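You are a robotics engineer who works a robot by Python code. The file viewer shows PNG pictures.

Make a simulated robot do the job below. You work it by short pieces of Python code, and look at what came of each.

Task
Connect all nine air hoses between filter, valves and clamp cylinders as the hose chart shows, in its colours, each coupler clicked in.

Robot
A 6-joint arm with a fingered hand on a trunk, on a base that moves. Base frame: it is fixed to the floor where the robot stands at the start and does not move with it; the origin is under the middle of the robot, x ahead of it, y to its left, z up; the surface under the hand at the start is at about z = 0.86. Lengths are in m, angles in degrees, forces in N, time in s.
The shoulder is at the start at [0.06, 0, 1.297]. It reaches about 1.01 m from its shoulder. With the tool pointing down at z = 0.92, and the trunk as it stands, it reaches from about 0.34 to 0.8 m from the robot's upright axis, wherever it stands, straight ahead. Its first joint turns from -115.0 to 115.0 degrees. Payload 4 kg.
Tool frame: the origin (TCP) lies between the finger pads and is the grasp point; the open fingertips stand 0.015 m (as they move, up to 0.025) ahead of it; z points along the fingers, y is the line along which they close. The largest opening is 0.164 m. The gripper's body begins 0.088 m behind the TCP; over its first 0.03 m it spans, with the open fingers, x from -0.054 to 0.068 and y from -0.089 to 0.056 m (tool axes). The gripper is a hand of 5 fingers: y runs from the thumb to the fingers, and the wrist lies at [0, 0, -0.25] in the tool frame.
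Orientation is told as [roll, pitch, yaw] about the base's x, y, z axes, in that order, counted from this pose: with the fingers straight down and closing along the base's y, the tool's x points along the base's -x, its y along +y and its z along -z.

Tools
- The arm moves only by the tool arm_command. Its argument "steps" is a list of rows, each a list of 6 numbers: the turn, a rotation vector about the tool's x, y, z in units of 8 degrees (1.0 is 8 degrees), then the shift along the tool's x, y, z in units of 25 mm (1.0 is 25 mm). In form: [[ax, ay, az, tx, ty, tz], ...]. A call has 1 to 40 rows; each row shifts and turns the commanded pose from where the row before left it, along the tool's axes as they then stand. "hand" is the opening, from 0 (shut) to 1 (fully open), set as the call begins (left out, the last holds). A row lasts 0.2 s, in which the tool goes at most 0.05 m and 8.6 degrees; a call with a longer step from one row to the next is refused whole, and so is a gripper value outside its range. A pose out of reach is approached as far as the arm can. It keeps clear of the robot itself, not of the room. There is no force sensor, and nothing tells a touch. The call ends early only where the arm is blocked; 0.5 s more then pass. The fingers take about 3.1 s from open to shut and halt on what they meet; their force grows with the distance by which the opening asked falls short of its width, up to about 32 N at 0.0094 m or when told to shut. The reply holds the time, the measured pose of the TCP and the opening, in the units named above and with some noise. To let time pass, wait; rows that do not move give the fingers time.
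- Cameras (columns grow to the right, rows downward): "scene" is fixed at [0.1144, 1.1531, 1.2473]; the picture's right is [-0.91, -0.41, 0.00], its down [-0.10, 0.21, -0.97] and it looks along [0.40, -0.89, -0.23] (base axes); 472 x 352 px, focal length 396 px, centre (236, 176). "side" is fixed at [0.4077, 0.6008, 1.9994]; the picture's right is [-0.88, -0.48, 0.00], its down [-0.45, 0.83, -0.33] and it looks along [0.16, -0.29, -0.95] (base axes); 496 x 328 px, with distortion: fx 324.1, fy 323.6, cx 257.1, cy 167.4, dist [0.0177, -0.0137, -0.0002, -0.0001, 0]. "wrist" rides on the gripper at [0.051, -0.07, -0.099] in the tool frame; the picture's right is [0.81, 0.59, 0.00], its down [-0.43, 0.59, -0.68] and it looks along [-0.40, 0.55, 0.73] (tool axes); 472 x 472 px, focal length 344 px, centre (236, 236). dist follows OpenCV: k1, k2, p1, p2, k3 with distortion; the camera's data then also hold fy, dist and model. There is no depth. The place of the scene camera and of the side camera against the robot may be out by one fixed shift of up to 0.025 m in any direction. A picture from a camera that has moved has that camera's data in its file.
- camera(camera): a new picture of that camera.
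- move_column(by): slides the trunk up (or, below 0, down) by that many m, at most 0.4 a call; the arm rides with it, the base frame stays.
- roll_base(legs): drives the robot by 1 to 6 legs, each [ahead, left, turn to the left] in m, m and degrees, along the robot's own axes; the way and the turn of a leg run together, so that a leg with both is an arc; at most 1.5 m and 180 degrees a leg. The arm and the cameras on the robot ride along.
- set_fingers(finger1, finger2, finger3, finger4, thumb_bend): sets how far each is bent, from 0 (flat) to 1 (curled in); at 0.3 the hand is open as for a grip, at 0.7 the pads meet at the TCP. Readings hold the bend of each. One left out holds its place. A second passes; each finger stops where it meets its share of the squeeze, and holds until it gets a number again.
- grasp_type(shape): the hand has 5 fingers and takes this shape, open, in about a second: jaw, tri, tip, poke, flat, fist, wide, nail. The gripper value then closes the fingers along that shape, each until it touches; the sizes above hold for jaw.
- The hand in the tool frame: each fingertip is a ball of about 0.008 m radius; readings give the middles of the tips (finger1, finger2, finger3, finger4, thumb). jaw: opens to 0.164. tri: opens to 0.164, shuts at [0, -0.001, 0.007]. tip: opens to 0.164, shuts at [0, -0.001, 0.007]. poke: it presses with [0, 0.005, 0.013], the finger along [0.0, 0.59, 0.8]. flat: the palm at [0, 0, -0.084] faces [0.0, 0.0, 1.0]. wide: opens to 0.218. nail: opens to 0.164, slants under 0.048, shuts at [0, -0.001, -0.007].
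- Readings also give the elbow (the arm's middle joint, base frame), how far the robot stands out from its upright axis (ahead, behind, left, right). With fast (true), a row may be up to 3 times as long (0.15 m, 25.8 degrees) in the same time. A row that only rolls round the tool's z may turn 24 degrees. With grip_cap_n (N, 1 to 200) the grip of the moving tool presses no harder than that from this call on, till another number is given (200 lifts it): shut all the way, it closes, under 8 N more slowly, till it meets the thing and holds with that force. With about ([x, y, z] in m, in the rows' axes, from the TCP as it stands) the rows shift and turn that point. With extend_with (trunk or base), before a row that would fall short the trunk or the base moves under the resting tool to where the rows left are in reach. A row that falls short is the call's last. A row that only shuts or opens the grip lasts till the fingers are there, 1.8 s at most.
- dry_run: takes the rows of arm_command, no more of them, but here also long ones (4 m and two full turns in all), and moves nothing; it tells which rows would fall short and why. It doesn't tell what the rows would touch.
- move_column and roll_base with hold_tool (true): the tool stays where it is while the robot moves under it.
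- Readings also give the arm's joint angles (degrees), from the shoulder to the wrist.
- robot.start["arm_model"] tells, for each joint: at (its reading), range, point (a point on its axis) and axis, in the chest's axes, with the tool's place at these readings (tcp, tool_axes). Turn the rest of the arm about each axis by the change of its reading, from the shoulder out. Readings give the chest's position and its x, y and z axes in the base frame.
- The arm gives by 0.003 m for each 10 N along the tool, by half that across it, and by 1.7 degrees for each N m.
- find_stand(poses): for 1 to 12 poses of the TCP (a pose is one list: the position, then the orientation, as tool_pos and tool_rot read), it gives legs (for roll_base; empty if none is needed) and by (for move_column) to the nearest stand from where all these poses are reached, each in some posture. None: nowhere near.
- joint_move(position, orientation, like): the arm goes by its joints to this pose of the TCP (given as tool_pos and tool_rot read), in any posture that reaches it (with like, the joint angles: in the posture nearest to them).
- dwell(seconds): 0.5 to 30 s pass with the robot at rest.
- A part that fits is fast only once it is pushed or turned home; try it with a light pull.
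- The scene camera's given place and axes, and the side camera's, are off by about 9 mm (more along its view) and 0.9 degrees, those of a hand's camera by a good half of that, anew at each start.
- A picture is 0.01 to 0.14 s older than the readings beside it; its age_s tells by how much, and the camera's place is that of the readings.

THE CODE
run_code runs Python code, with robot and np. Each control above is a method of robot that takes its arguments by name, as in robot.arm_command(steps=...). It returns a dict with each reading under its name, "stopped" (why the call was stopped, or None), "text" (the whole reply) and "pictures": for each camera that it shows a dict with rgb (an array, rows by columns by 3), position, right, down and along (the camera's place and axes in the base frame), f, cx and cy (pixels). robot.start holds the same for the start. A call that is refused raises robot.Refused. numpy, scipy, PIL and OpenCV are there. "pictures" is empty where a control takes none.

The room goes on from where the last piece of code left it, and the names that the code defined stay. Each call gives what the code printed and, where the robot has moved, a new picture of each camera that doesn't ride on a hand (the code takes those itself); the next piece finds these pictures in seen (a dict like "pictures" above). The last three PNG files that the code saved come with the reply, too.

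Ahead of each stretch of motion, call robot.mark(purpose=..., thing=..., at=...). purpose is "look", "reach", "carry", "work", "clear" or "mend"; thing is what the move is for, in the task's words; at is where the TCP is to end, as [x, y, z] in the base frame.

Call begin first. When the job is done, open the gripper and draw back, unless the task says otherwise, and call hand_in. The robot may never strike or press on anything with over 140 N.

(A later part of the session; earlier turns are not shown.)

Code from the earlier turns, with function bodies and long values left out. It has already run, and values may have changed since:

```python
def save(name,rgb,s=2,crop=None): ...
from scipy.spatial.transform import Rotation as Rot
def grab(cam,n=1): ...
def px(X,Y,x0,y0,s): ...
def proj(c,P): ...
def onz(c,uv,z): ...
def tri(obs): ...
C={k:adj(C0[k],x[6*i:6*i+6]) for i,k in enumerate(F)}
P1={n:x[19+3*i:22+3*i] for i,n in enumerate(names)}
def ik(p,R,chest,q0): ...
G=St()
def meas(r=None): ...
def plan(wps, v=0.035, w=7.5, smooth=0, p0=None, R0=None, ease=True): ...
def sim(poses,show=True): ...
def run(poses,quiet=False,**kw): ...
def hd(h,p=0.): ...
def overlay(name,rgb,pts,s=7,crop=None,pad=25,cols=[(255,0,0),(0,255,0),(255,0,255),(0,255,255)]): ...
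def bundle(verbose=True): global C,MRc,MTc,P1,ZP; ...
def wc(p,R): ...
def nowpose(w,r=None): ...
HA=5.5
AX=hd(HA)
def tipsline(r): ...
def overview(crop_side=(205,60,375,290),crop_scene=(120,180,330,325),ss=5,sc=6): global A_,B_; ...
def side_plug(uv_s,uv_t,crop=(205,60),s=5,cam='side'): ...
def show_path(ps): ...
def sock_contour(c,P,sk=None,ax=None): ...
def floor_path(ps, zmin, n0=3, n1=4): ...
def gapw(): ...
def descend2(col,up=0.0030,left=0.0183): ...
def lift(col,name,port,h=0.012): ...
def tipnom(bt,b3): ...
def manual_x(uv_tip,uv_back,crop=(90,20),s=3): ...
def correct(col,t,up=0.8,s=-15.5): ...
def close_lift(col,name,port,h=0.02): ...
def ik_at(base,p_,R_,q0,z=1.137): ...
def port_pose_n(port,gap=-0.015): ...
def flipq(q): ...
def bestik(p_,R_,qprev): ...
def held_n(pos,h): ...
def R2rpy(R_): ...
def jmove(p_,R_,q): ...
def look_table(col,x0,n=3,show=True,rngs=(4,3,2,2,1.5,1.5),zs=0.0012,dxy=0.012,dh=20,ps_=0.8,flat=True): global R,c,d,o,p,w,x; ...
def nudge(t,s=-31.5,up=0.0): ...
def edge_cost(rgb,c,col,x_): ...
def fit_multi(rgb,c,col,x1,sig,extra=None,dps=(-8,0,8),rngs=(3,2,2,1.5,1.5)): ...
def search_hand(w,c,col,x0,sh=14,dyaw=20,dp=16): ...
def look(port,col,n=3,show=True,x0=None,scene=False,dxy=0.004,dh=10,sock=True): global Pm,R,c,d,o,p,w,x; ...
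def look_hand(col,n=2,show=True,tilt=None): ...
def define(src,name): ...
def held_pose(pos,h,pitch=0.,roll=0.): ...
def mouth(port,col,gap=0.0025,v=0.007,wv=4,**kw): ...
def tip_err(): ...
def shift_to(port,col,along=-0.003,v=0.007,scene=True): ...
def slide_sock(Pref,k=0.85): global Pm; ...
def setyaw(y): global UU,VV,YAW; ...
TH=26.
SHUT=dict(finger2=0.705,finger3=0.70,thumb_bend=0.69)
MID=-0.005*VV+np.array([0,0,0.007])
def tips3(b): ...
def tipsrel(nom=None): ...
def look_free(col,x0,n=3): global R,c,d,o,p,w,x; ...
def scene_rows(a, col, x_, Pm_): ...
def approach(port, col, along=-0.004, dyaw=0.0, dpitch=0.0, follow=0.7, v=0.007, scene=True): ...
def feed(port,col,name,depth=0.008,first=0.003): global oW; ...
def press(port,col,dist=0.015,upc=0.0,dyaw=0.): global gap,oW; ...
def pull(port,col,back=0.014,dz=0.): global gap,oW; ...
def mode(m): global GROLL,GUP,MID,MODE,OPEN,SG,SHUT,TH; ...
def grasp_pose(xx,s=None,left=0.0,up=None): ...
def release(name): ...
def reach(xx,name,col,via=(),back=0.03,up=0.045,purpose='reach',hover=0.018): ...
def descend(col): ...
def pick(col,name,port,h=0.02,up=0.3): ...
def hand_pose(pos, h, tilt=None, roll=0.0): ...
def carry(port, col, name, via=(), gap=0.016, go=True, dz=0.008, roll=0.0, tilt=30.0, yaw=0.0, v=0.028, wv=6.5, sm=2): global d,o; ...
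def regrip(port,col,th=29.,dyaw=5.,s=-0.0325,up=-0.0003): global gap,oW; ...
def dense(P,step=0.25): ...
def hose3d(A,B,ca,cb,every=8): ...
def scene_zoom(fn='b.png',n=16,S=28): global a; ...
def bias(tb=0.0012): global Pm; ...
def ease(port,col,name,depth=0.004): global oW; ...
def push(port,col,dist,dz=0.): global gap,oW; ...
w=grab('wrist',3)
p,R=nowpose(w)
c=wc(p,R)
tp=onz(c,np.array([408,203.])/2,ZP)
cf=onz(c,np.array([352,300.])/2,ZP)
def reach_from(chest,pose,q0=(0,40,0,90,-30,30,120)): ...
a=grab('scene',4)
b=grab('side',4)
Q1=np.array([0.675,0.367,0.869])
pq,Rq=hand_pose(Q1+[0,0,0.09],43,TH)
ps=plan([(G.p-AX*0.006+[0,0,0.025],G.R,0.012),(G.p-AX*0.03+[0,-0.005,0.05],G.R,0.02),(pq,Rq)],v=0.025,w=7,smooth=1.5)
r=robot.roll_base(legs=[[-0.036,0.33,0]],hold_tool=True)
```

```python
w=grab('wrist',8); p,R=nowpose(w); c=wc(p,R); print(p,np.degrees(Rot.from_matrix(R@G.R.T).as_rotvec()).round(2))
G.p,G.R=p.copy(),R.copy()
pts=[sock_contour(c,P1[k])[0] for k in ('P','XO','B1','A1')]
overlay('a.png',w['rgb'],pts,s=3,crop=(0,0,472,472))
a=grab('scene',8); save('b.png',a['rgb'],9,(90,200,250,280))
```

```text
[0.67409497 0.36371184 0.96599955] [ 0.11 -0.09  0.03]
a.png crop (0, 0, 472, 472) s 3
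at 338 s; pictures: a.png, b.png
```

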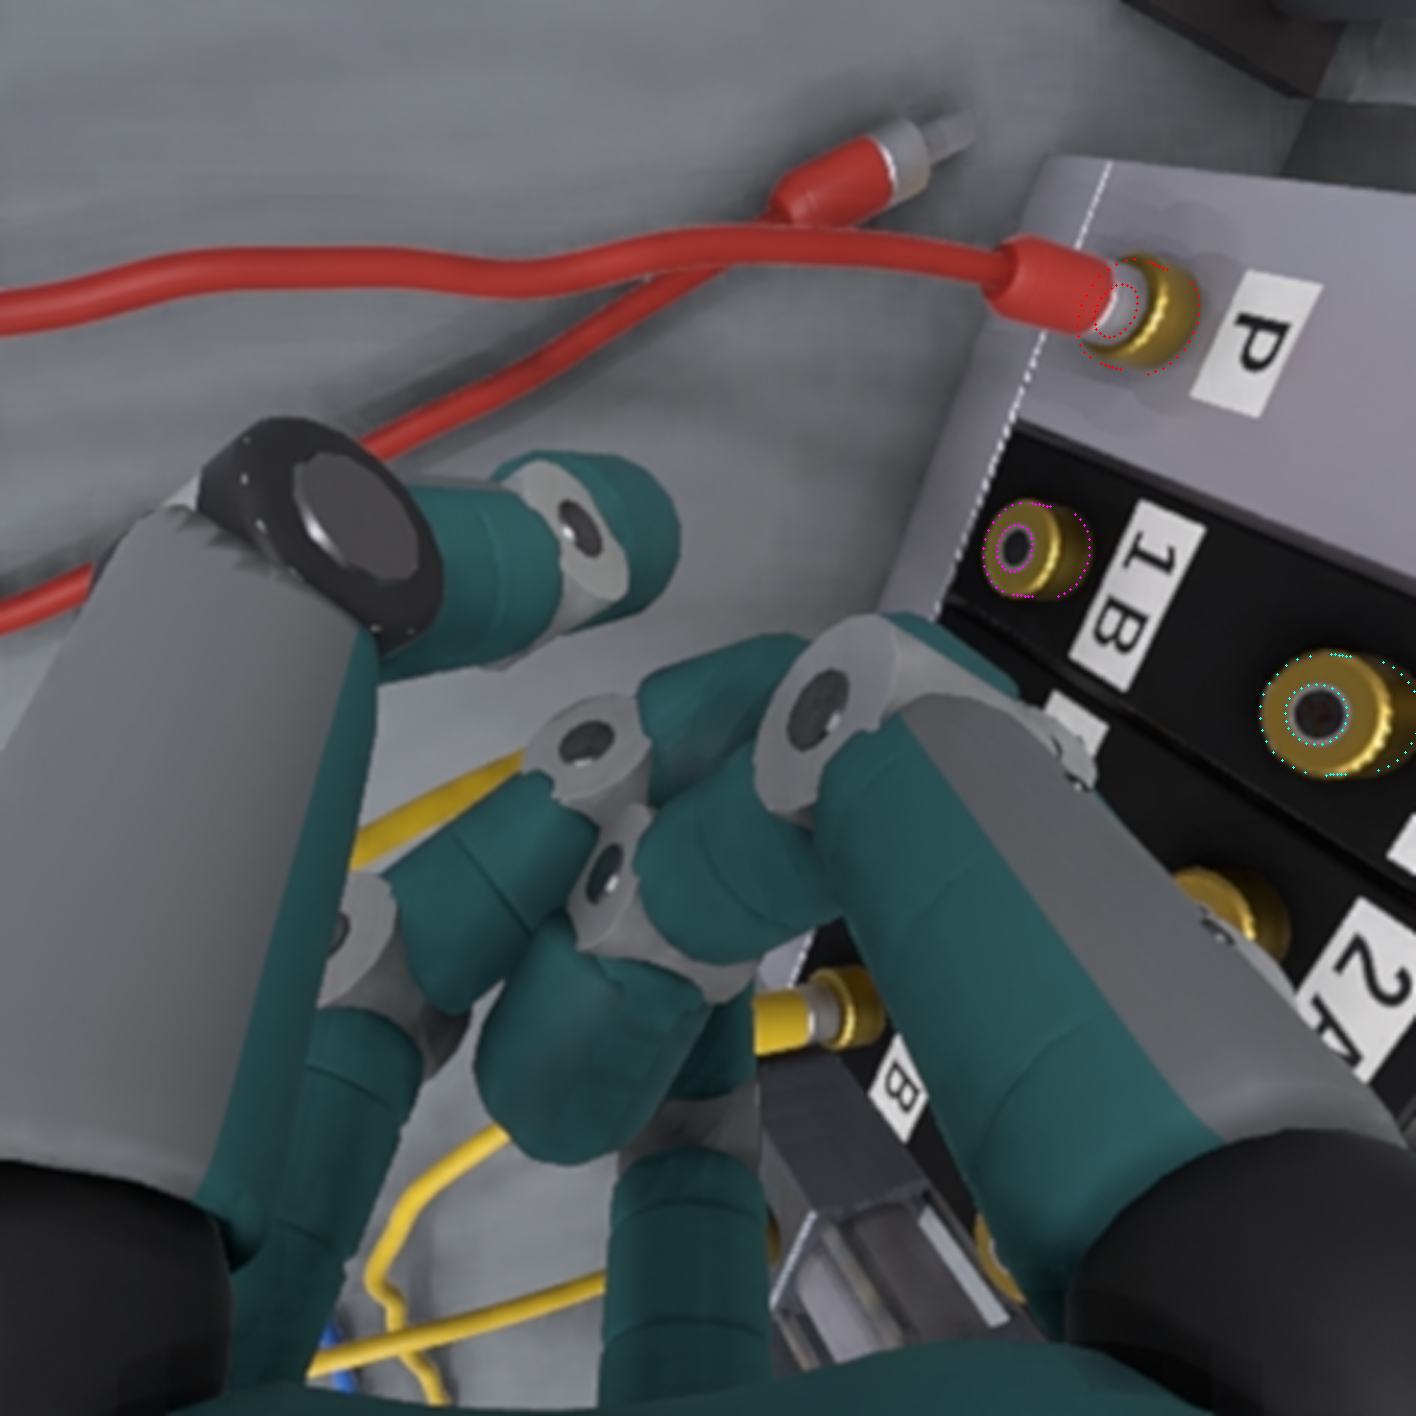

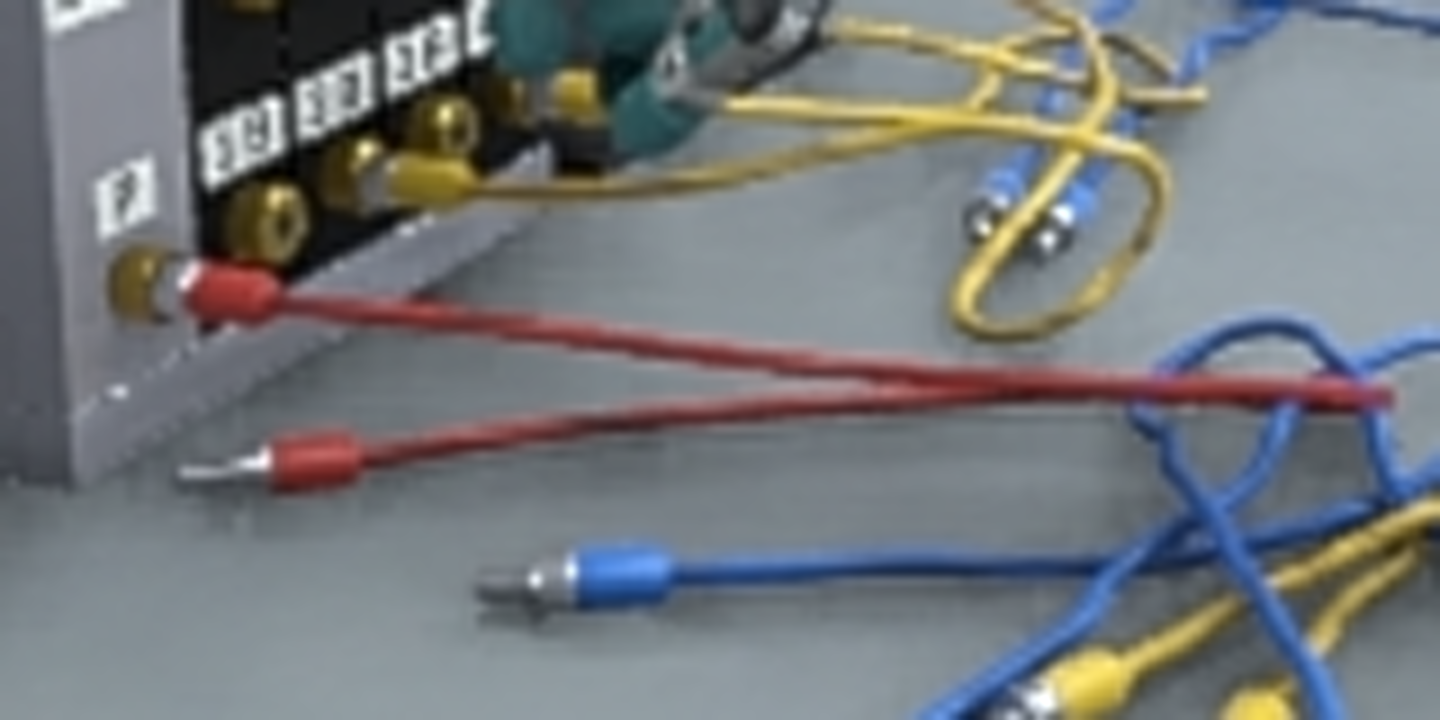

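```python
A=[px(*u,0,0,3) for u in [(775,218),(690,280),(600,332),(510,388),(380,445),(200,520),(90,582),(0,620)]]
B=[px(*u,90,200,9) for u in [(360,458),(450,444),(560,427),(700,412),(850,400),(1000,390)]]
print(hose3d(A,B,c,C['scene'],every=14).round(4))
for u in A: print(onz(c,u,0.8645).round(4),end=' ')
A=[px(*u,0,0,3) for u in [(1000,272),(880,252),(760,243),(640,258),(540,280),(380,268),(220,270),(0,314)]]
B=[px(*u,90,200,9) for u in [(280,297),(450,318),(600,340),(750,358),(900,374),(1050,382),(1200,388)]]
print(); print(hose3d(A,B,c,C['scene'],every=20).round(4))
```

```text
[[7.221e-01 4.227e-01 8.678e-01 1.000e-04]
 [7.206e-01 4.210e-01 8.679e-01 0.000e+00]
 [7.191e-01 4.192e-01 8.679e-01 2.000e-04]
 [7.180e-01 4.176e-01 8.677e-01 2.000e-04]
 [7.166e-01 4.159e-01 8.677e-01 0.000e+00]
 [7.151e-01 4.141e-01 8.678e-01 1.000e-04]
 [7.140e-01 4.125e-01 8.676e-01 2.000e-04]
 [7.125e-01 4.108e-01 8.676e-01 0.000e+00]
 [7.110e-01 4.090e-01 8.677e-01 1.000e-04]
 [7.099e-01 4.074e-01 8.675e-01 2.000e-04]
 [7.084e-01 4.057e-01 8.676e-01 0.000e+00]
 [7.067e-01 4.041e-01 8.677e-01 1.000e-04]
 [7.051e-01 4.025e-01 8.678e-01 2.000e-04]
 [7.038e-01 4.011e-01 8.677e-01 2.000e-04]
 [7.021e-01 3.995e-01 8.678e-01 1.000e-04]
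 [7.004e-01 3.979e-01 8.680e-01 1.000e-04]
 [6.987e-01 3.963e-01 8.681e-01 2.000e-04]
 [6.974e-01 3.949e-01 8.680e-01 1.000e-04]
 [6.958e-01 3.933e-01 8.682e-01 0.000e+00]
 [6.941e-01 3.918e-01 8.683e-01 2.000e-04]
 [6.928e-01 3.903e-01 8.683e-01 1.000e-04]
 [6.911e-01 3.887e-01 8.684e-01 1.000e-04]
 [6.899e-01 3.872e-01 8.683e-01 2.000e-04]
 [6.882e-01 3.857e-01 8.685e-01 0.000e+00]
 [6.870e-01 3.842e-01 8.684e-01 3.000e-04]
 [6.854e-01 3.826e-01 8.684e-01 0.000e+00]
 [6.841e-01 3.811e-01 8.683e-01 2.000e-04]
 [6.825e-01 3.795e-01 8.683e-01 1.000e-04]
 [6.812e-01 3.780e-01 8.682e-01 1.000e-04]
 [6.797e-01 3.764e-01 8.682e-01 2.000e-04]
 [6.784e-01 3.749e-01 8.680e-01 0.000e+00]
 [6.769e-01 3.736e-01 8.680e-01 3.000e-04]
 [6.751e-01 3.723e-01 8.681e-01 0.000e+00]
 [6.736e-01 3.710e-01 8.681e-01 2.000e-04]
 [6.718e-01 3.697e-01 8.683e-01 1.000e-04]
 [6.703e-01 3.685e-01 8.683e-01 1.000e-04]
 [6.685e-01 3.671e-01 8.684e-01 2.000e-04]
 [6.670e-01 3.659e-01 8.684e-01 0.000e+00]
 [6.655e-01 3.647e-01 8.685e-01 2.000e-04]
 [6.637e-01 3.634e-01 8.686e-01 2.000e-04]
 [6.622e-01 3.622e-01 8.686e-01 0.000e+00]
 [6.607e-01 3.610e-01 8.686e-01 2.000e-04]
 [6.590e-01 3.596e-01 8.688e-01 2.000e-04]
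 [6.575e-01 3.584e-01 8.688e-01 1.000e-04]
 [6.560e-01 3.572e-01 8.688e-01 0.000e+00]
 [6.545e-01 3.561e-01 8.687e-01 2.000e-04]
 [6.530e-01 3.549e-01 8.687e-01 3.000e-04]
 [6.513e-01 3.536e-01 8.688e-01 2.000e-04]
 [6.498e-01 3.524e-01 8.688e-01 1.000e-04]
 [6.483e-01 3.513e-01 8.688e-01 0.000e+00]
 [6.468e-01 3.501e-01 8.688e-01 1.000e-04]
 [6.453e-01 3.490e-01 8.688e-01 1.000e-04]
 [6.438e-01 3.478e-01 8.688e-01 2.000e-04]
 [6.424e-01 3.467e-01 8.688e-01 2.000e-04]
 [6.409e-01 3.456e-01 8.688e-01 3.000e-04]
 [6.394e-01 3.444e-01 8.688e-01 3.000e-04]
 [6.377e-01 3.431e-01 8.688e-01 3.000e-04]
 [6.362e-01 3.420e-01 8.689e-01 3.000e-04]
 [6.348e-01 3.409e-01 8.689e-01 3.000e-04]
 [6.333e-01 3.397e-01 8.689e-01 3.000e-04]
 [6.321e-01 3.388e-01 8.689e-01 3.000e-04]
 [6.306e-01 3.377e-01 8.689e-01 3.000e-04]
 [6.292e-01 3.365e-01 8.689e-01 2.000e-04]
 [6.278e-01 3.352e-01 8.688e-01 2.000e-04]
 [6.265e-01 3.339e-01 8.687e-01 1.000e-04]
 [6.252e-01 3.325e-01 8.686e-01 1.000e-04]
 [6.239e-01 3.312e-01 8.684e-01 0.000e+00]
 [6.226e-01 3.298e-01 8.683e-01 0.000e+00]
 [6.213e-01 3.285e-01 8.682e-01 1.000e-04]
 [6.200e-01 3.271e-01 8.680e-01 1.000e-04]
 [6.187e-01 3.257e-01 8.679e-01 2.000e-04]
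 [6.174e-01 3.244e-01 8.678e-01 3.000e-04]
 [6.163e-01 3.233e-01 8.677e-01 2.000e-04]
 [6.150e-01 3.219e-01 8.676e-01 1.000e-04]
 [6.137e-01 3.205e-01 8.674e-01 1.000e-04]
 [6.123e-01 3.194e-01 8.674e-01 1.000e-04]
 [6.108e-01 3.182e-01 8.673e-01 2.000e-04]
 [6.096e-01 3.174e-01 8.674e-01 3.000e-04]
 [6.082e-01 3.162e-01 8.673e-01 1.000e-04]
 [6.068e-01 3.151e-01 8.673e-01 1.000e-04]
 [6.054e-01 3.140e-01 8.672e-01 2.000e-04]
 [6.042e-01 3.131e-01 8.673e-01 2.000e-04]
 [6.028e-01 3.120e-01 8.672e-01 0.000e+00]
 [6.014e-01 3.108e-01 8.671e-01 2.000e-04]]
[0.724  0.423  0.8645] [0.71   0.4057 0.8645] [0.6945 0.3901 0.8645] [0.6797 0.3743 0.8645] [0.6578 0.3568 0.8645] [0.6295 0.3348 0.8645] [0.6136 0.3191 0.8645] [0.6008 0.3092 0.8645] 
[[7.443e-01 4.266e-01 9.112e-01 1.400e-03]
 [7.419e-01 4.261e-01 9.108e-01 2.000e-04]
 [7.387e-01 4.254e-01 9.107e-01 0.000e+00]
 [7.354e-01 4.248e-01 9.106e-01 2.000e-04]
 [7.318e-01 4.240e-01 9.106e-01 2.000e-04]
 [7.286e-01 4.233e-01 9.105e-01 2.000e-04]
 [7.255e-01 4.226e-01 9.104e-01 1.000e-04]
 [7.223e-01 4.220e-01 9.103e-01 1.000e-04]
 [7.192e-01 4.213e-01 9.102e-01 2.000e-04]
 [7.163e-01 4.205e-01 9.101e-01 3.000e-04]
 [7.137e-01 4.198e-01 9.098e-01 2.000e-04]
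 [7.108e-01 4.189e-01 9.097e-01 1.000e-04]
 [7.079e-01 4.181e-01 9.095e-01 1.000e-04]
 [7.054e-01 4.174e-01 9.093e-01 2.000e-04]
 [7.025e-01 4.165e-01 9.092e-01 0.000e+00]
 [6.997e-01 4.157e-01 9.091e-01 2.000e-04]
 [6.972e-01 4.150e-01 9.089e-01 0.000e+00]
 [6.950e-01 4.140e-01 9.085e-01 2.000e-04]
 [6.925e-01 4.128e-01 9.081e-01 1.000e-04]
 [6.904e-01 4.117e-01 9.077e-01 1.000e-04]
 [6.883e-01 4.106e-01 9.073e-01 3.000e-04]
 [6.858e-01 4.094e-01 9.069e-01 1.000e-04]
 [6.837e-01 4.083e-01 9.065e-01 0.000e+00]
 [6.816e-01 4.073e-01 9.061e-01 1.000e-04]
 [6.795e-01 4.062e-01 9.057e-01 2.000e-04]
 [6.772e-01 4.049e-01 9.053e-01 2.000e-04]
 [6.752e-01 4.036e-01 9.048e-01 2.000e-04]
 [6.733e-01 4.024e-01 9.043e-01 1.000e-04]
 [6.713e-01 4.012e-01 9.039e-01 1.000e-04]
 [6.694e-01 3.999e-01 9.034e-01 0.000e+00]
 [6.674e-01 3.987e-01 9.029e-01 0.000e+00]
 [6.655e-01 3.975e-01 9.025e-01 0.000e+00]
 [6.631e-01 3.968e-01 9.023e-01 0.000e+00]
 [6.608e-01 3.962e-01 9.022e-01 1.000e-04]
 [6.585e-01 3.956e-01 9.021e-01 3.000e-04]
 [6.564e-01 3.951e-01 9.020e-01 2.000e-04]
 [6.542e-01 3.945e-01 9.019e-01 0.000e+00]
 [6.519e-01 3.938e-01 9.018e-01 2.000e-04]
 [6.499e-01 3.934e-01 9.017e-01 2.000e-04]
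 [6.476e-01 3.927e-01 9.016e-01 1.000e-04]
 [6.457e-01 3.923e-01 9.015e-01 2.000e-04]
 [6.435e-01 3.916e-01 9.014e-01 1.000e-04]
 [6.415e-01 3.911e-01 9.013e-01 2.000e-04]
 [6.395e-01 3.903e-01 9.011e-01 0.000e+00]
 [6.376e-01 3.897e-01 9.010e-01 3.000e-04]
 [6.355e-01 3.889e-01 9.008e-01 1.000e-04]
 [6.337e-01 3.883e-01 9.006e-01 2.000e-04]
 [6.317e-01 3.875e-01 9.004e-01 1.000e-04]
 [6.299e-01 3.868e-01 9.003e-01 1.000e-04]
 [6.281e-01 3.862e-01 9.002e-01 3.000e-04]
 [6.260e-01 3.854e-01 8.999e-01 1.000e-04]
 [6.243e-01 3.848e-01 8.998e-01 1.000e-04]
 [6.225e-01 3.842e-01 8.997e-01 2.000e-04]
 [6.206e-01 3.832e-01 8.994e-01 2.000e-04]
 [6.190e-01 3.823e-01 8.991e-01 1.000e-04]
 [6.174e-01 3.813e-01 8.989e-01 3.000e-04]
 [6.156e-01 3.802e-01 8.985e-01 1.000e-04]
 [6.140e-01 3.792e-01 8.983e-01 1.000e-04]
 [6.122e-01 3.781e-01 8.979e-01 3.000e-04]
 [6.106e-01 3.772e-01 8.977e-01 1.000e-04]
 [6.091e-01 3.763e-01 8.974e-01 1.000e-04]
 [6.075e-01 3.753e-01 8.972e-01 2.000e-04]
 [6.057e-01 3.742e-01 8.968e-01 2.000e-04]
 [6.041e-01 3.733e-01 8.965e-01 1.000e-04]
 [6.026e-01 3.724e-01 8.963e-01 1.000e-04]
 [6.010e-01 3.714e-01 8.960e-01 2.000e-04]
 [5.992e-01 3.703e-01 8.956e-01 3.000e-04]
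 [5.977e-01 3.694e-01 8.954e-01 2.000e-04]]
at 338 s; pictures: none, as the robot has not moved
```

```python
Q1=np.array([0.6695,0.367,0.8697]); lf=np.cross([0,0,1.],hd(39))
ps=plan([hand_pose(Q1-lf*0.004+[0,0,0.045],39,TH)+(0.02,),hand_pose(Q1-lf*0.002+[0,0,0.018],39,TH)+(0.012,),hand_pose(Q1,39,TH)+(0.007,)],smooth=1); Q,e=sim(ps)
r=run(ps); tipsline(r)
w=grab('wrist',4); p,R=nowpose(w); c=wc(p,R); T=np.array(G.last['fingertips'])[[2,4]]@R.T+p; print(T.round(4))
M=T.mean(0); overlay('a.png',w['rgb'],[proj(c,np.array([[M[0],M[1],0.8665]])+np.outer(np.linspace(-0.02,0.08,11),hd(39)))],s=3,crop=(50,0,420,330))
a=grab('scene',6); save('b.png',a['rgb'],9,(90,190,250,280))
```

```text
rows 9 min [ 3. 34.  0. 96. 36. 26. -9.] max [ 4. 41.  0. 99. 45. 35. -1.] end [ 3. 41.  0. 99. 45. 26. -9.] err 0.0 maxstep 2.6
t 340.2 stopped None pos [0.6705, 0.3658, 0.8776] err mm [ 1.3 -0.7  0.3] deg [-0.3  0.2  0. ] q [3.4, 40.6, 0.0, 98.3, 44.3, 26.6, -7.9]
t 340.2 bend [1.0, 0.61, 0.66, 0.84, 0.66] f2 [15.5 21.6  5.8] f3 [-9.  12.9  6.1] th [ -0.6 -16.8   5.9] f3-th 30.9
[[0.6789 0.3545 0.8706]
 [0.6586 0.3778 0.8703]]
a.png crop (50, 0, 420, 330) s 3
at 340 s; pictures: scene, side, a.png, b.png
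```

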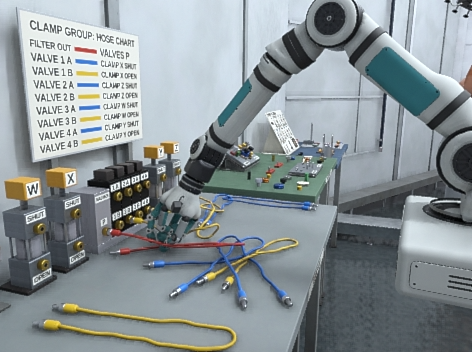

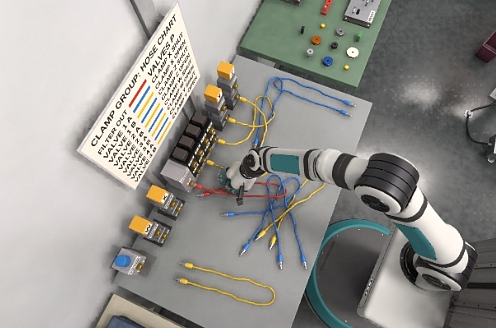

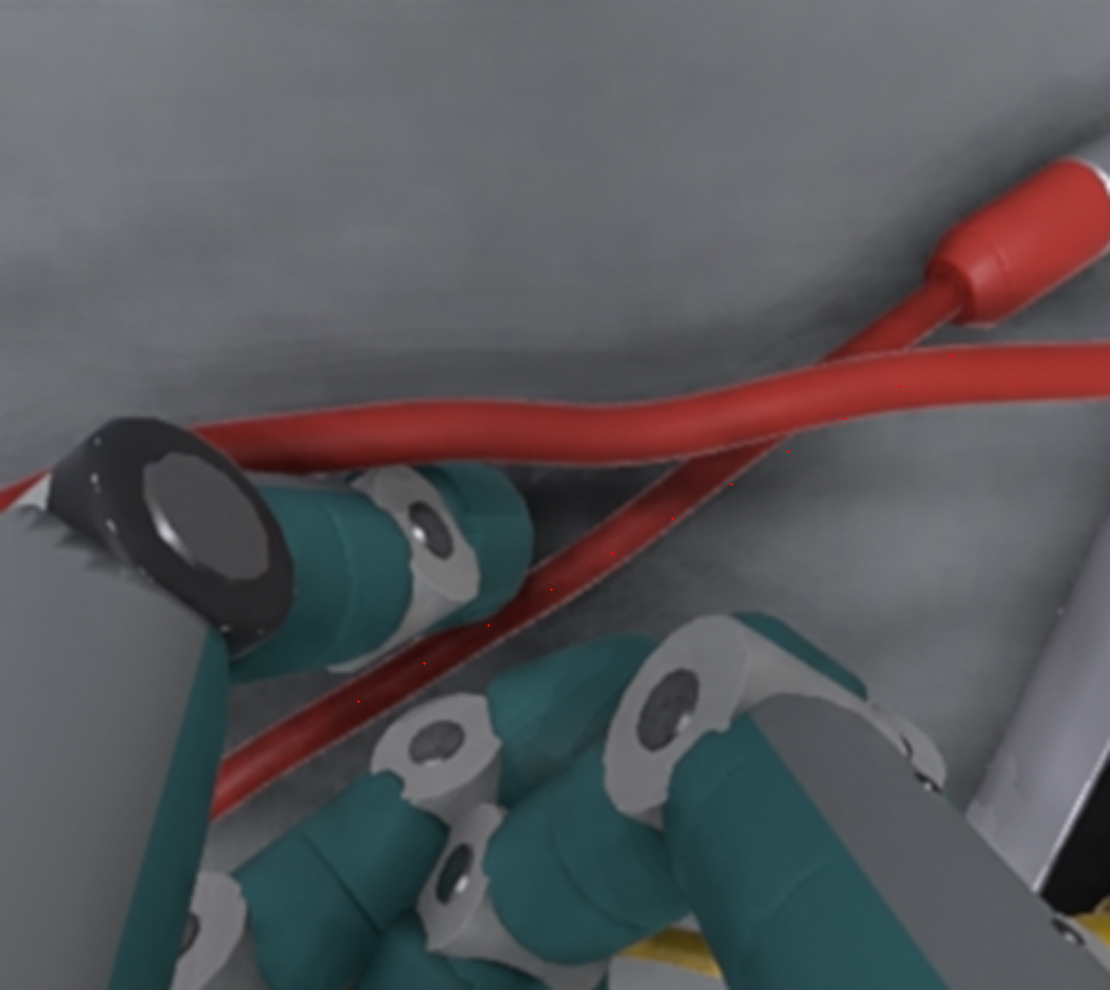

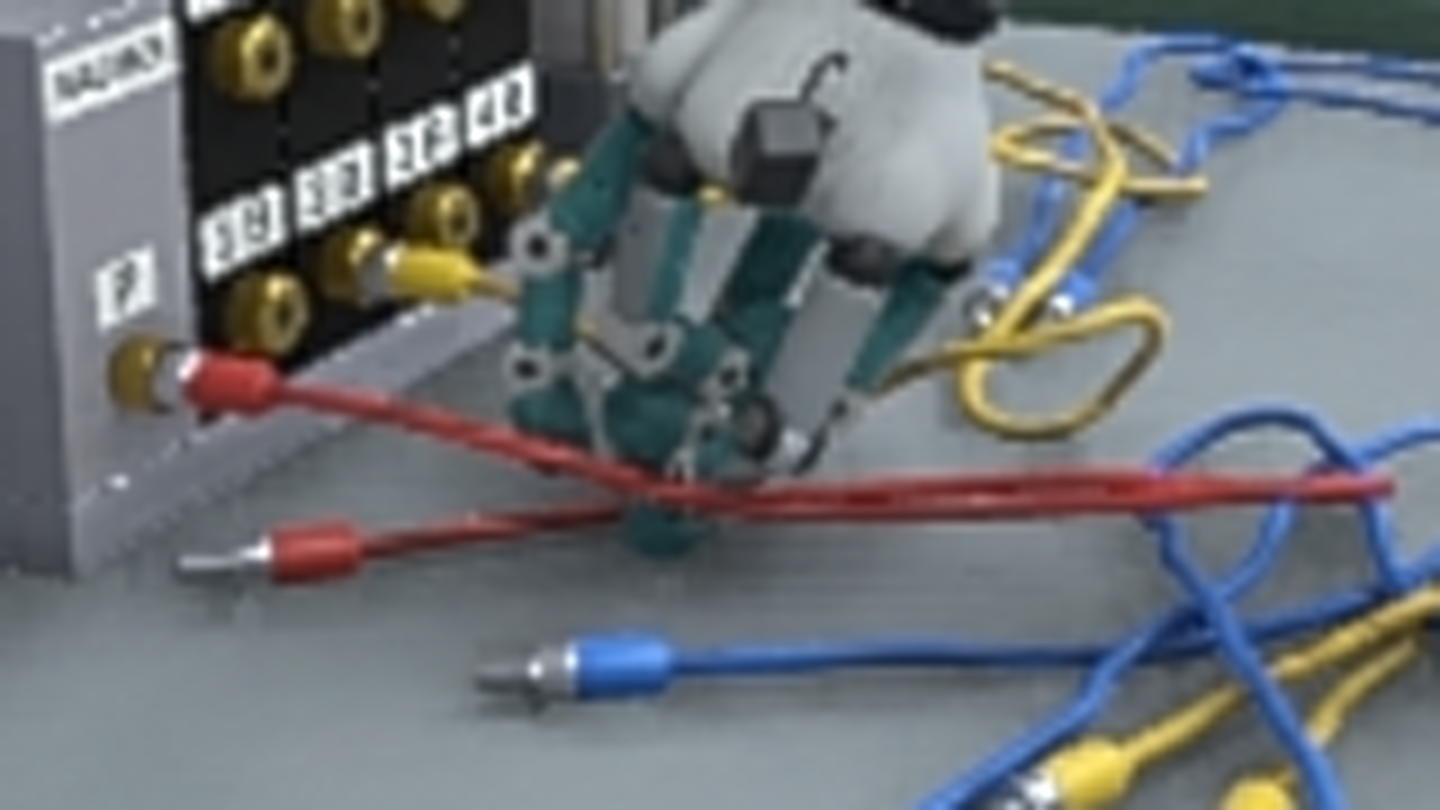

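```python
r=run([(G.p+[0,0,-0.0012],G.R)],quiet=True)
r=robot.set_fingers(**SHUT); G.last=r; tipsline(r)
Q2=np.array([0.630,0.330,0.880])
robot.mark(purpose='work',thing='red hose',at=[float(v) for v in hand_pose(Q2,28,TH)[0]])
ps=plan([hand_pose(Q1+[-0.006,-0.006,0.005],38,TH)+(0.005,),hand_pose(Q2,28,TH)+(0.012,)],w=5,smooth=1); Q,e=sim(ps)
r=run(ps); tipsline(r)
w=grab('wrist',4); p,R=nowpose(w); c=wc(p,R); save('a.png',w['rgb'],2.5 if 0 else 2)
overview((90,190,300,300),5,6)
```

```text
t 342.2 bend [1.0, 0.61, 0.71, 0.84, 0.7] f2 [15.5 21.6  5.8] f3 [-5.2  5.5  5.1] th [  0.2 -14.5   8.8] f3-th 21.0
rows 8 min [ 3. 34.  0. 99. 45. 20. -9.] max [  5.  41.   0. 109.  50.  26.  -6.] end [  5.  34.   0. 109.  50.  20.  -6.] err 0.0 maxstep 2.1
t 344.4 stopped None pos [0.6299, 0.3304, 0.8863] err mm [ 0.3  0.8 -1.3] deg [ 0.   0.  -0.1] q [5.9, 33.9, 0.0, 109.1, 49.7, 20.0, -6.5]
t 344.4 bend [1.0, 0.61, 0.71, 0.84, 0.7] f2 [15.5 21.6  5.8] f3 [-0.5  7.9  4.9] th [ 0.3 -9.6  5.8] f3-th 17.5
Traceback (most recent call last):
  File "code180", line 8, in <module>
    overview((90,190,300,300),5,6)
    ~~~~~~~~^^^^^^^^^^^^^^^^^^^^^^
  File "code51", line 8, in overview
    A_=grab('scene',5); B_=grab('side',5); save('sc.png',A_['rgb'],sc,crop_scene); save('sd.png',B_['rgb'],ss,crop_side); print('scene crop',crop_scene,sc,'side crop',crop_side,ss)
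                                           ~~~~^^^^^^^^^^^^^^^^^^^^^^^^^^^^^^^^^^
  File "code1", line 11, in save
    x0,y0,x1,y1=crop; im=im[y0:y1,x0:x1]
    ^^^^^^^^^^^
TypeError: cannot unpack non-iterable int object
at 346 s; pictures: scene, side, a.png
```

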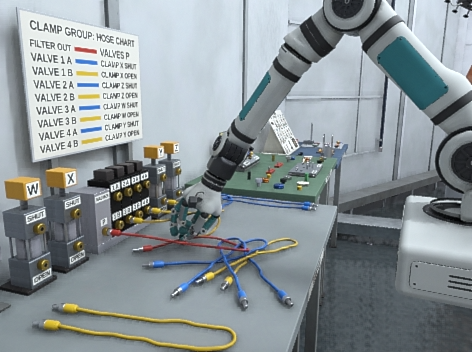

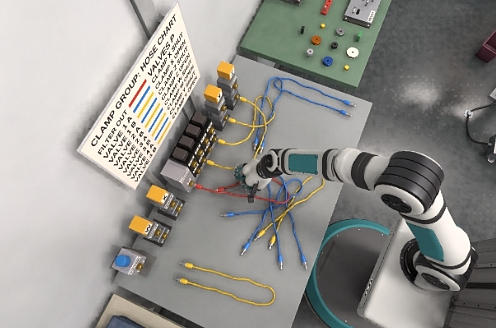

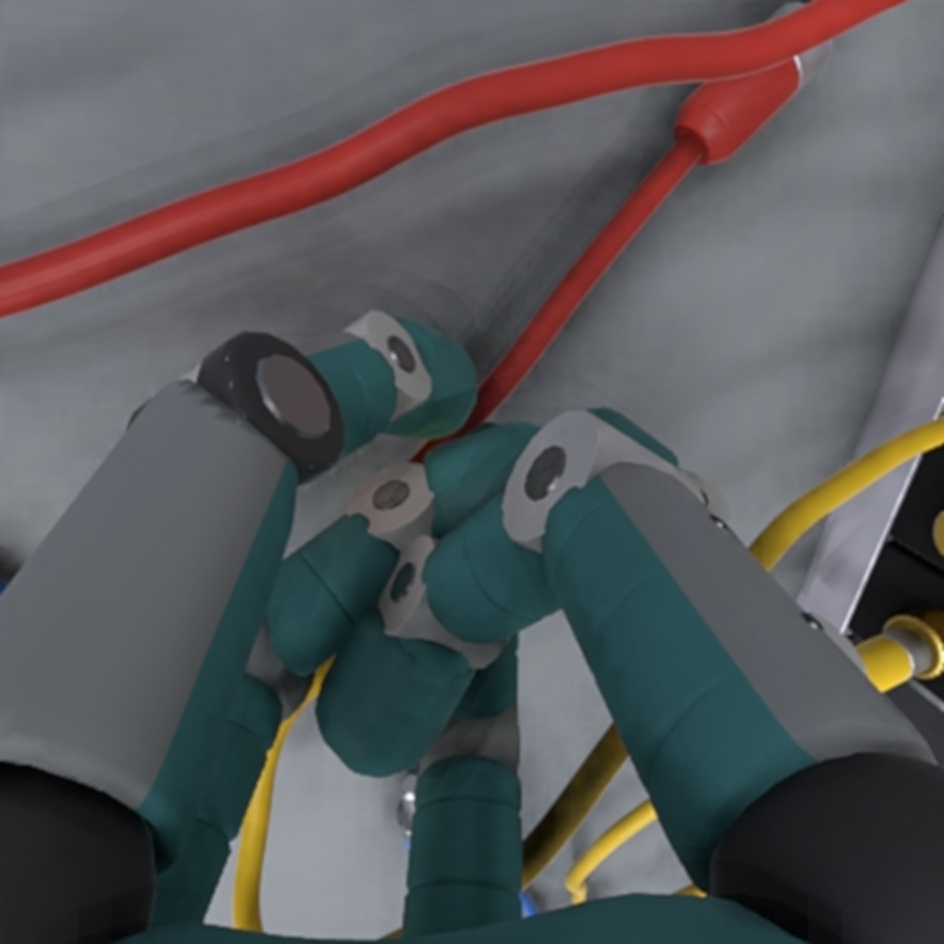

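```python
a=grab('scene',6); save('b.png',a['rgb'],7,(100,195,310,300)); b=grab('side',6); save('c.png',b['rgb'],7,(180,130,340,280))
for u in [(492,400),(580,280),(695,145),(790,75)]: print([onz(c,np.array(u)/2,z).round(3) for z in (0.8685,0.875)])
for u in [(0,290),(320,178),(470,105),(650,60),(880,5)]: print('R1',onz(c,np.array(u)/2,0.905).round(3))
```

```text
[array([0.647, 0.329, 0.868]), array([0.643, 0.333, 0.875])]
[array([0.664, 0.356, 0.868]), array([0.659, 0.358, 0.875])]
[array([0.686, 0.384, 0.868]), array([0.68 , 0.384, 0.875])]
[array([0.707, 0.399, 0.868]), array([0.7  , 0.398, 0.875])]
R1 [0.564 0.365 0.905]
R1 [0.597 0.377 0.905]
R1 [0.615 0.387 0.905]
R1 [0.641 0.395 0.905]
R1 [0.681 0.407 0.905]
at 351 s; pictures: b.png, c.png
```

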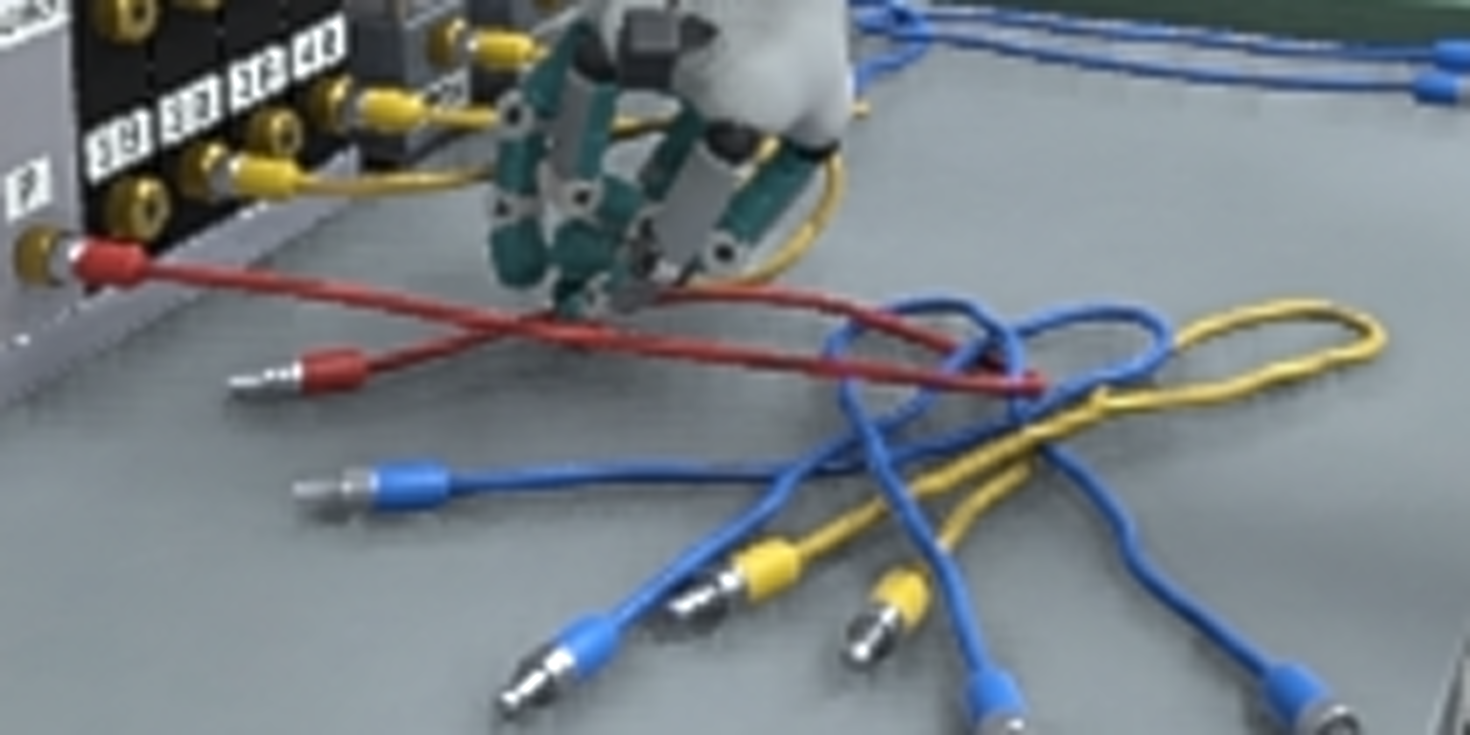

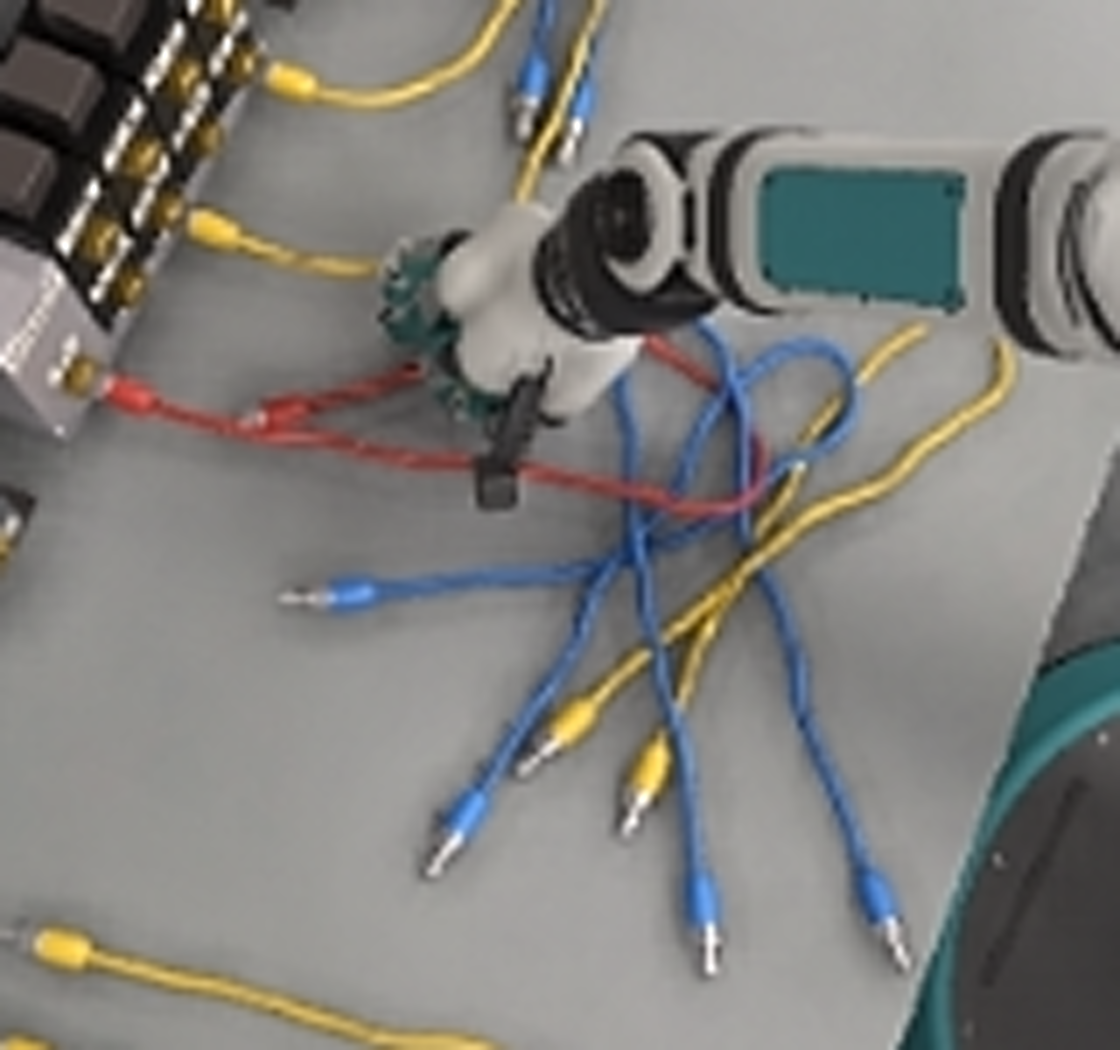

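```python
robot.mark(purpose='carry',thing='red hose',at=[0.57,0.50,0.885])
ps=plan([hand_pose([0.622,0.322,0.92],28,TH)+(0.012,),hand_pose([0.605,0.33,0.995],36,TH+3)+(0.018,)],w=5,smooth=1.5); Q,e=sim(ps)
r=run(ps); tipsline(r)
w=grab('wrist',2); p,R=nowpose(w); c=wc(p,R); save('a.png',w['rgb'],2)
a=grab('scene',4); save('b.png',a['rgb'],6,(100,160,310,300)); b=grab('side',4); save('c.png',b['rgb'],6,(180,130,340,280))
```

```text
rows 10 min [  6.  19.   0. 109.  42.  20.  -6.] max [  8.  33.   0. 113.  49.  32.  -1.] end [  8.  19.   0. 113.  42.  32.  -6.] err 0.0 maxstep 2.1
t 353.9 stopped None pos [0.6062, 0.3295, 1.004] err mm [1.9 0.2 1.4] deg [-0.1  0.1  0.2] q [8.8, 19.2, 0.0, 112.4, 42.3, 32.6, -5.9]
t 353.9 bend [1.0, 0.61, 0.7, 0.84, 0.7] f2 [15.5 21.6  5.8] f3 [-0.5 10.1  6. ] th [ 0.3 -9.6  5.8] f3-th 19.7
at 354 s; pictures: scene, side, a.png, b.png, c.png
```

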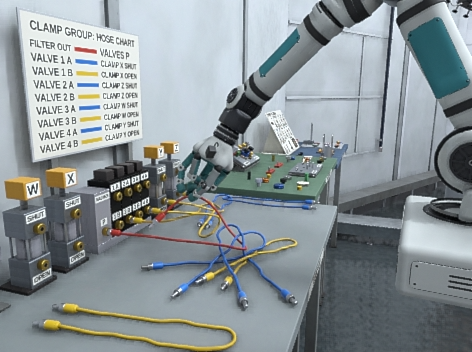

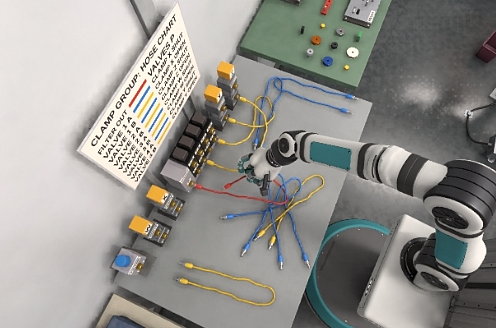

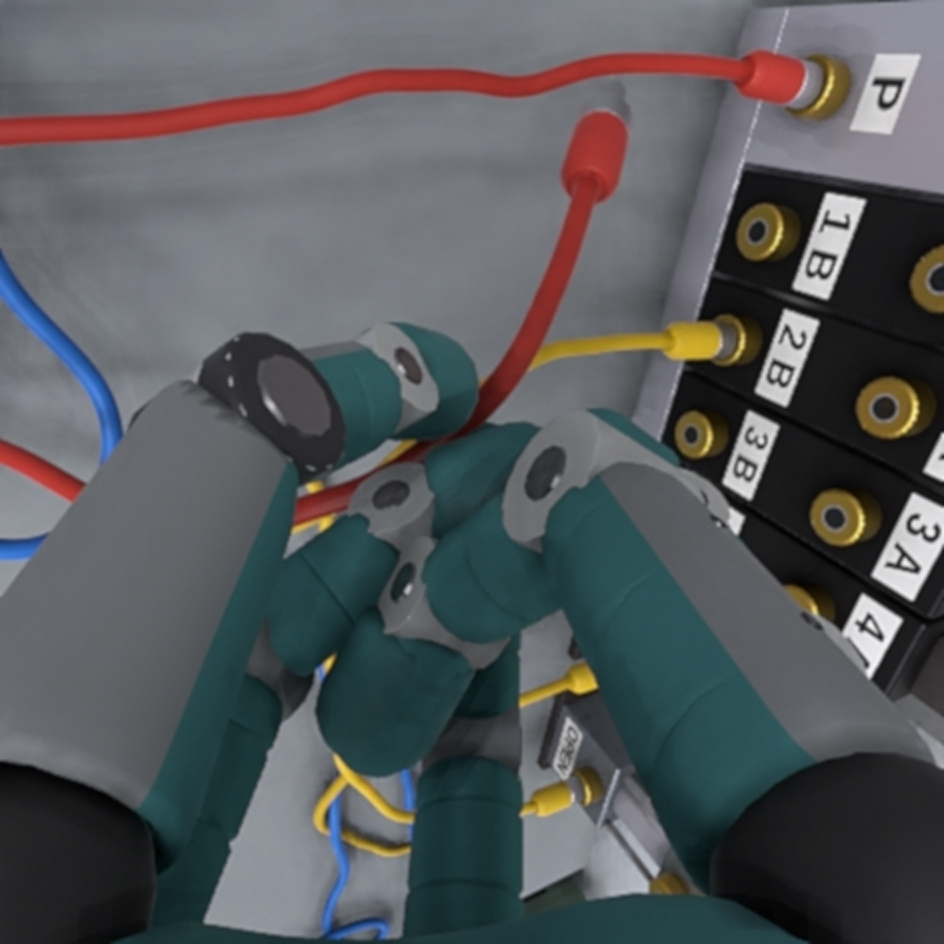

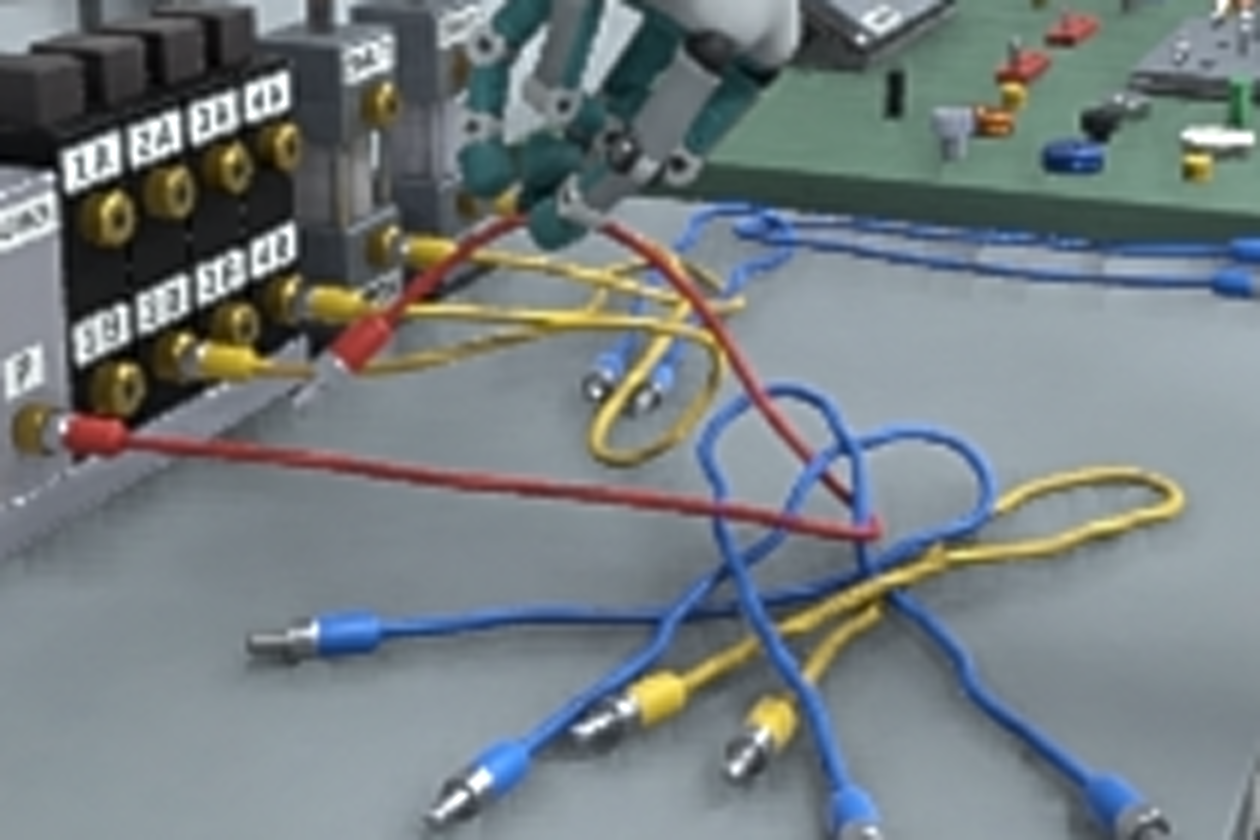

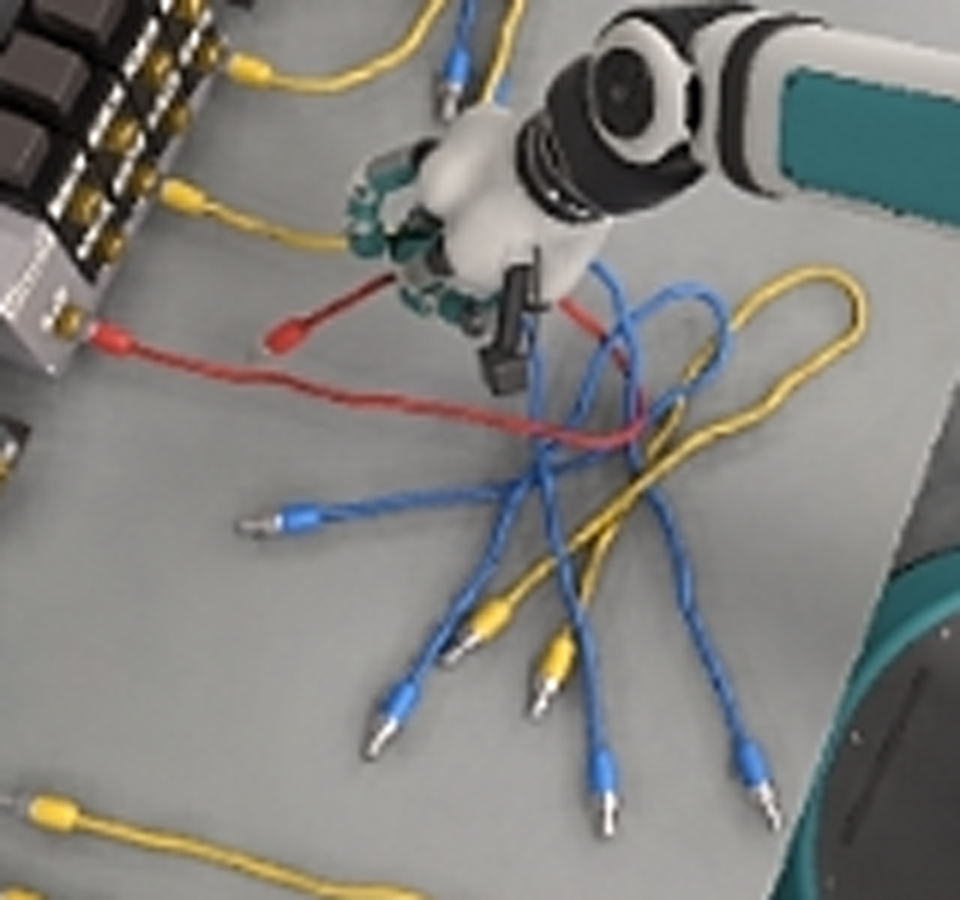

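```python
T1=tri([(c,np.array([612,95])/2),(C['scene'],px(297,405,100,160,6))]); T2=tri([(c,np.array([590,185])/2),(C['scene'],px(385,318,100,160,6))]); M=p+R@MID
print(T1.round(3),T2.round(3),M.round(3)); 
for T in (T1,T2): v=T-M; print('head %.0f reach %.3f dz %.3f'%(np.degrees(np.arctan2(v[1],v[0])),np.hypot(*v[:2]),v[2]))
A=[np.array(u)/2 for u in [(742,72),(620,62),(520,84),(400,80),(300,102),(150,124),(0,131)]]
B=[px(*u,100,160,6) for u in [(125,437),(250,452),(400,475),(550,494),(700,512),(850,531)]]
print(hose3d(A,B,c,C['scene'],every=130)[:,:3].round(3))
```

```text
[0.678 0.404 0.929] [0.653 0.379 0.961] [0.607 0.331 0.996]
head 46 reach 0.102 dz -0.068
head 47 reach 0.067 dz -0.035
[[0.744 0.427 0.912]
 [0.716 0.421 0.911]
 [0.691 0.415 0.91 ]
 [0.672 0.406 0.906]
 [0.651 0.399 0.904]
 [0.632 0.395 0.903]
 [0.614 0.388 0.901]
 [0.598 0.38  0.899]
 [0.582 0.374 0.897]
 [0.567 0.368 0.896]
 [0.553 0.364 0.895]
 [0.539 0.36  0.894]]
at 354 s; pictures: none, as the robot has not moved
```

```python
robot.mark(purpose='carry',thing='red hose',at=[float(v) for v in hand_pose([0.640,0.382,0.878],50,TH)[0]])
ps=plan([hand_pose([0.588,0.303,0.99],47,18)+(0.012,),hand_pose([0.588,0.303,0.95],48,18)+(0.012,),hand_pose([0.590,0.306,0.912],48,25)+(0.012,),hand_pose([0.599,0.319,0.884],49,29)+(0.012,)],w=4,smooth=1.5); Q,e=sim(ps)
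r=run(ps); tipsline(r)
def views(n=4):
    global w,p,R,c,a,b
    w=grab('wrist',3); p,R=nowpose(w); c=wc(p,R); save('a.png',w['rgb'],2)
    a=grab('scene',n); save('b.png',a['rgb'],6,(100,170,320,310)); b=grab('side',n); save('c.png',b['rgb'],6,(165,130,340,300))
views()
```

```text
rows 16 min [  8.  19.   0. 105.  22.  32. -31.] max [ 11.  34.   0. 112.  51.  44.   2.] end [ 11.  34.   0. 109.  51.  32. -31.] err 0.0 maxstep 5.5
t 358.2 stopped None pos [0.6, 0.3168, 0.8903] err mm [ 1.3 -1.6 -1.3] deg [-0.3  0.1 -0.3] q [11.2, 33.7, 0.0, 108.9, 50.7, 32.4, -30.5]
t 358.2 bend [1.0, 0.61, 0.7, 0.84, 0.7] f2 [15.5 21.6  5.8] f3 [-0.5 10.1  6. ] th [ 0.3 -9.6  5.8] f3-th 19.7
at 361 s; pictures: scene, side, a.png, b.png, c.png
```

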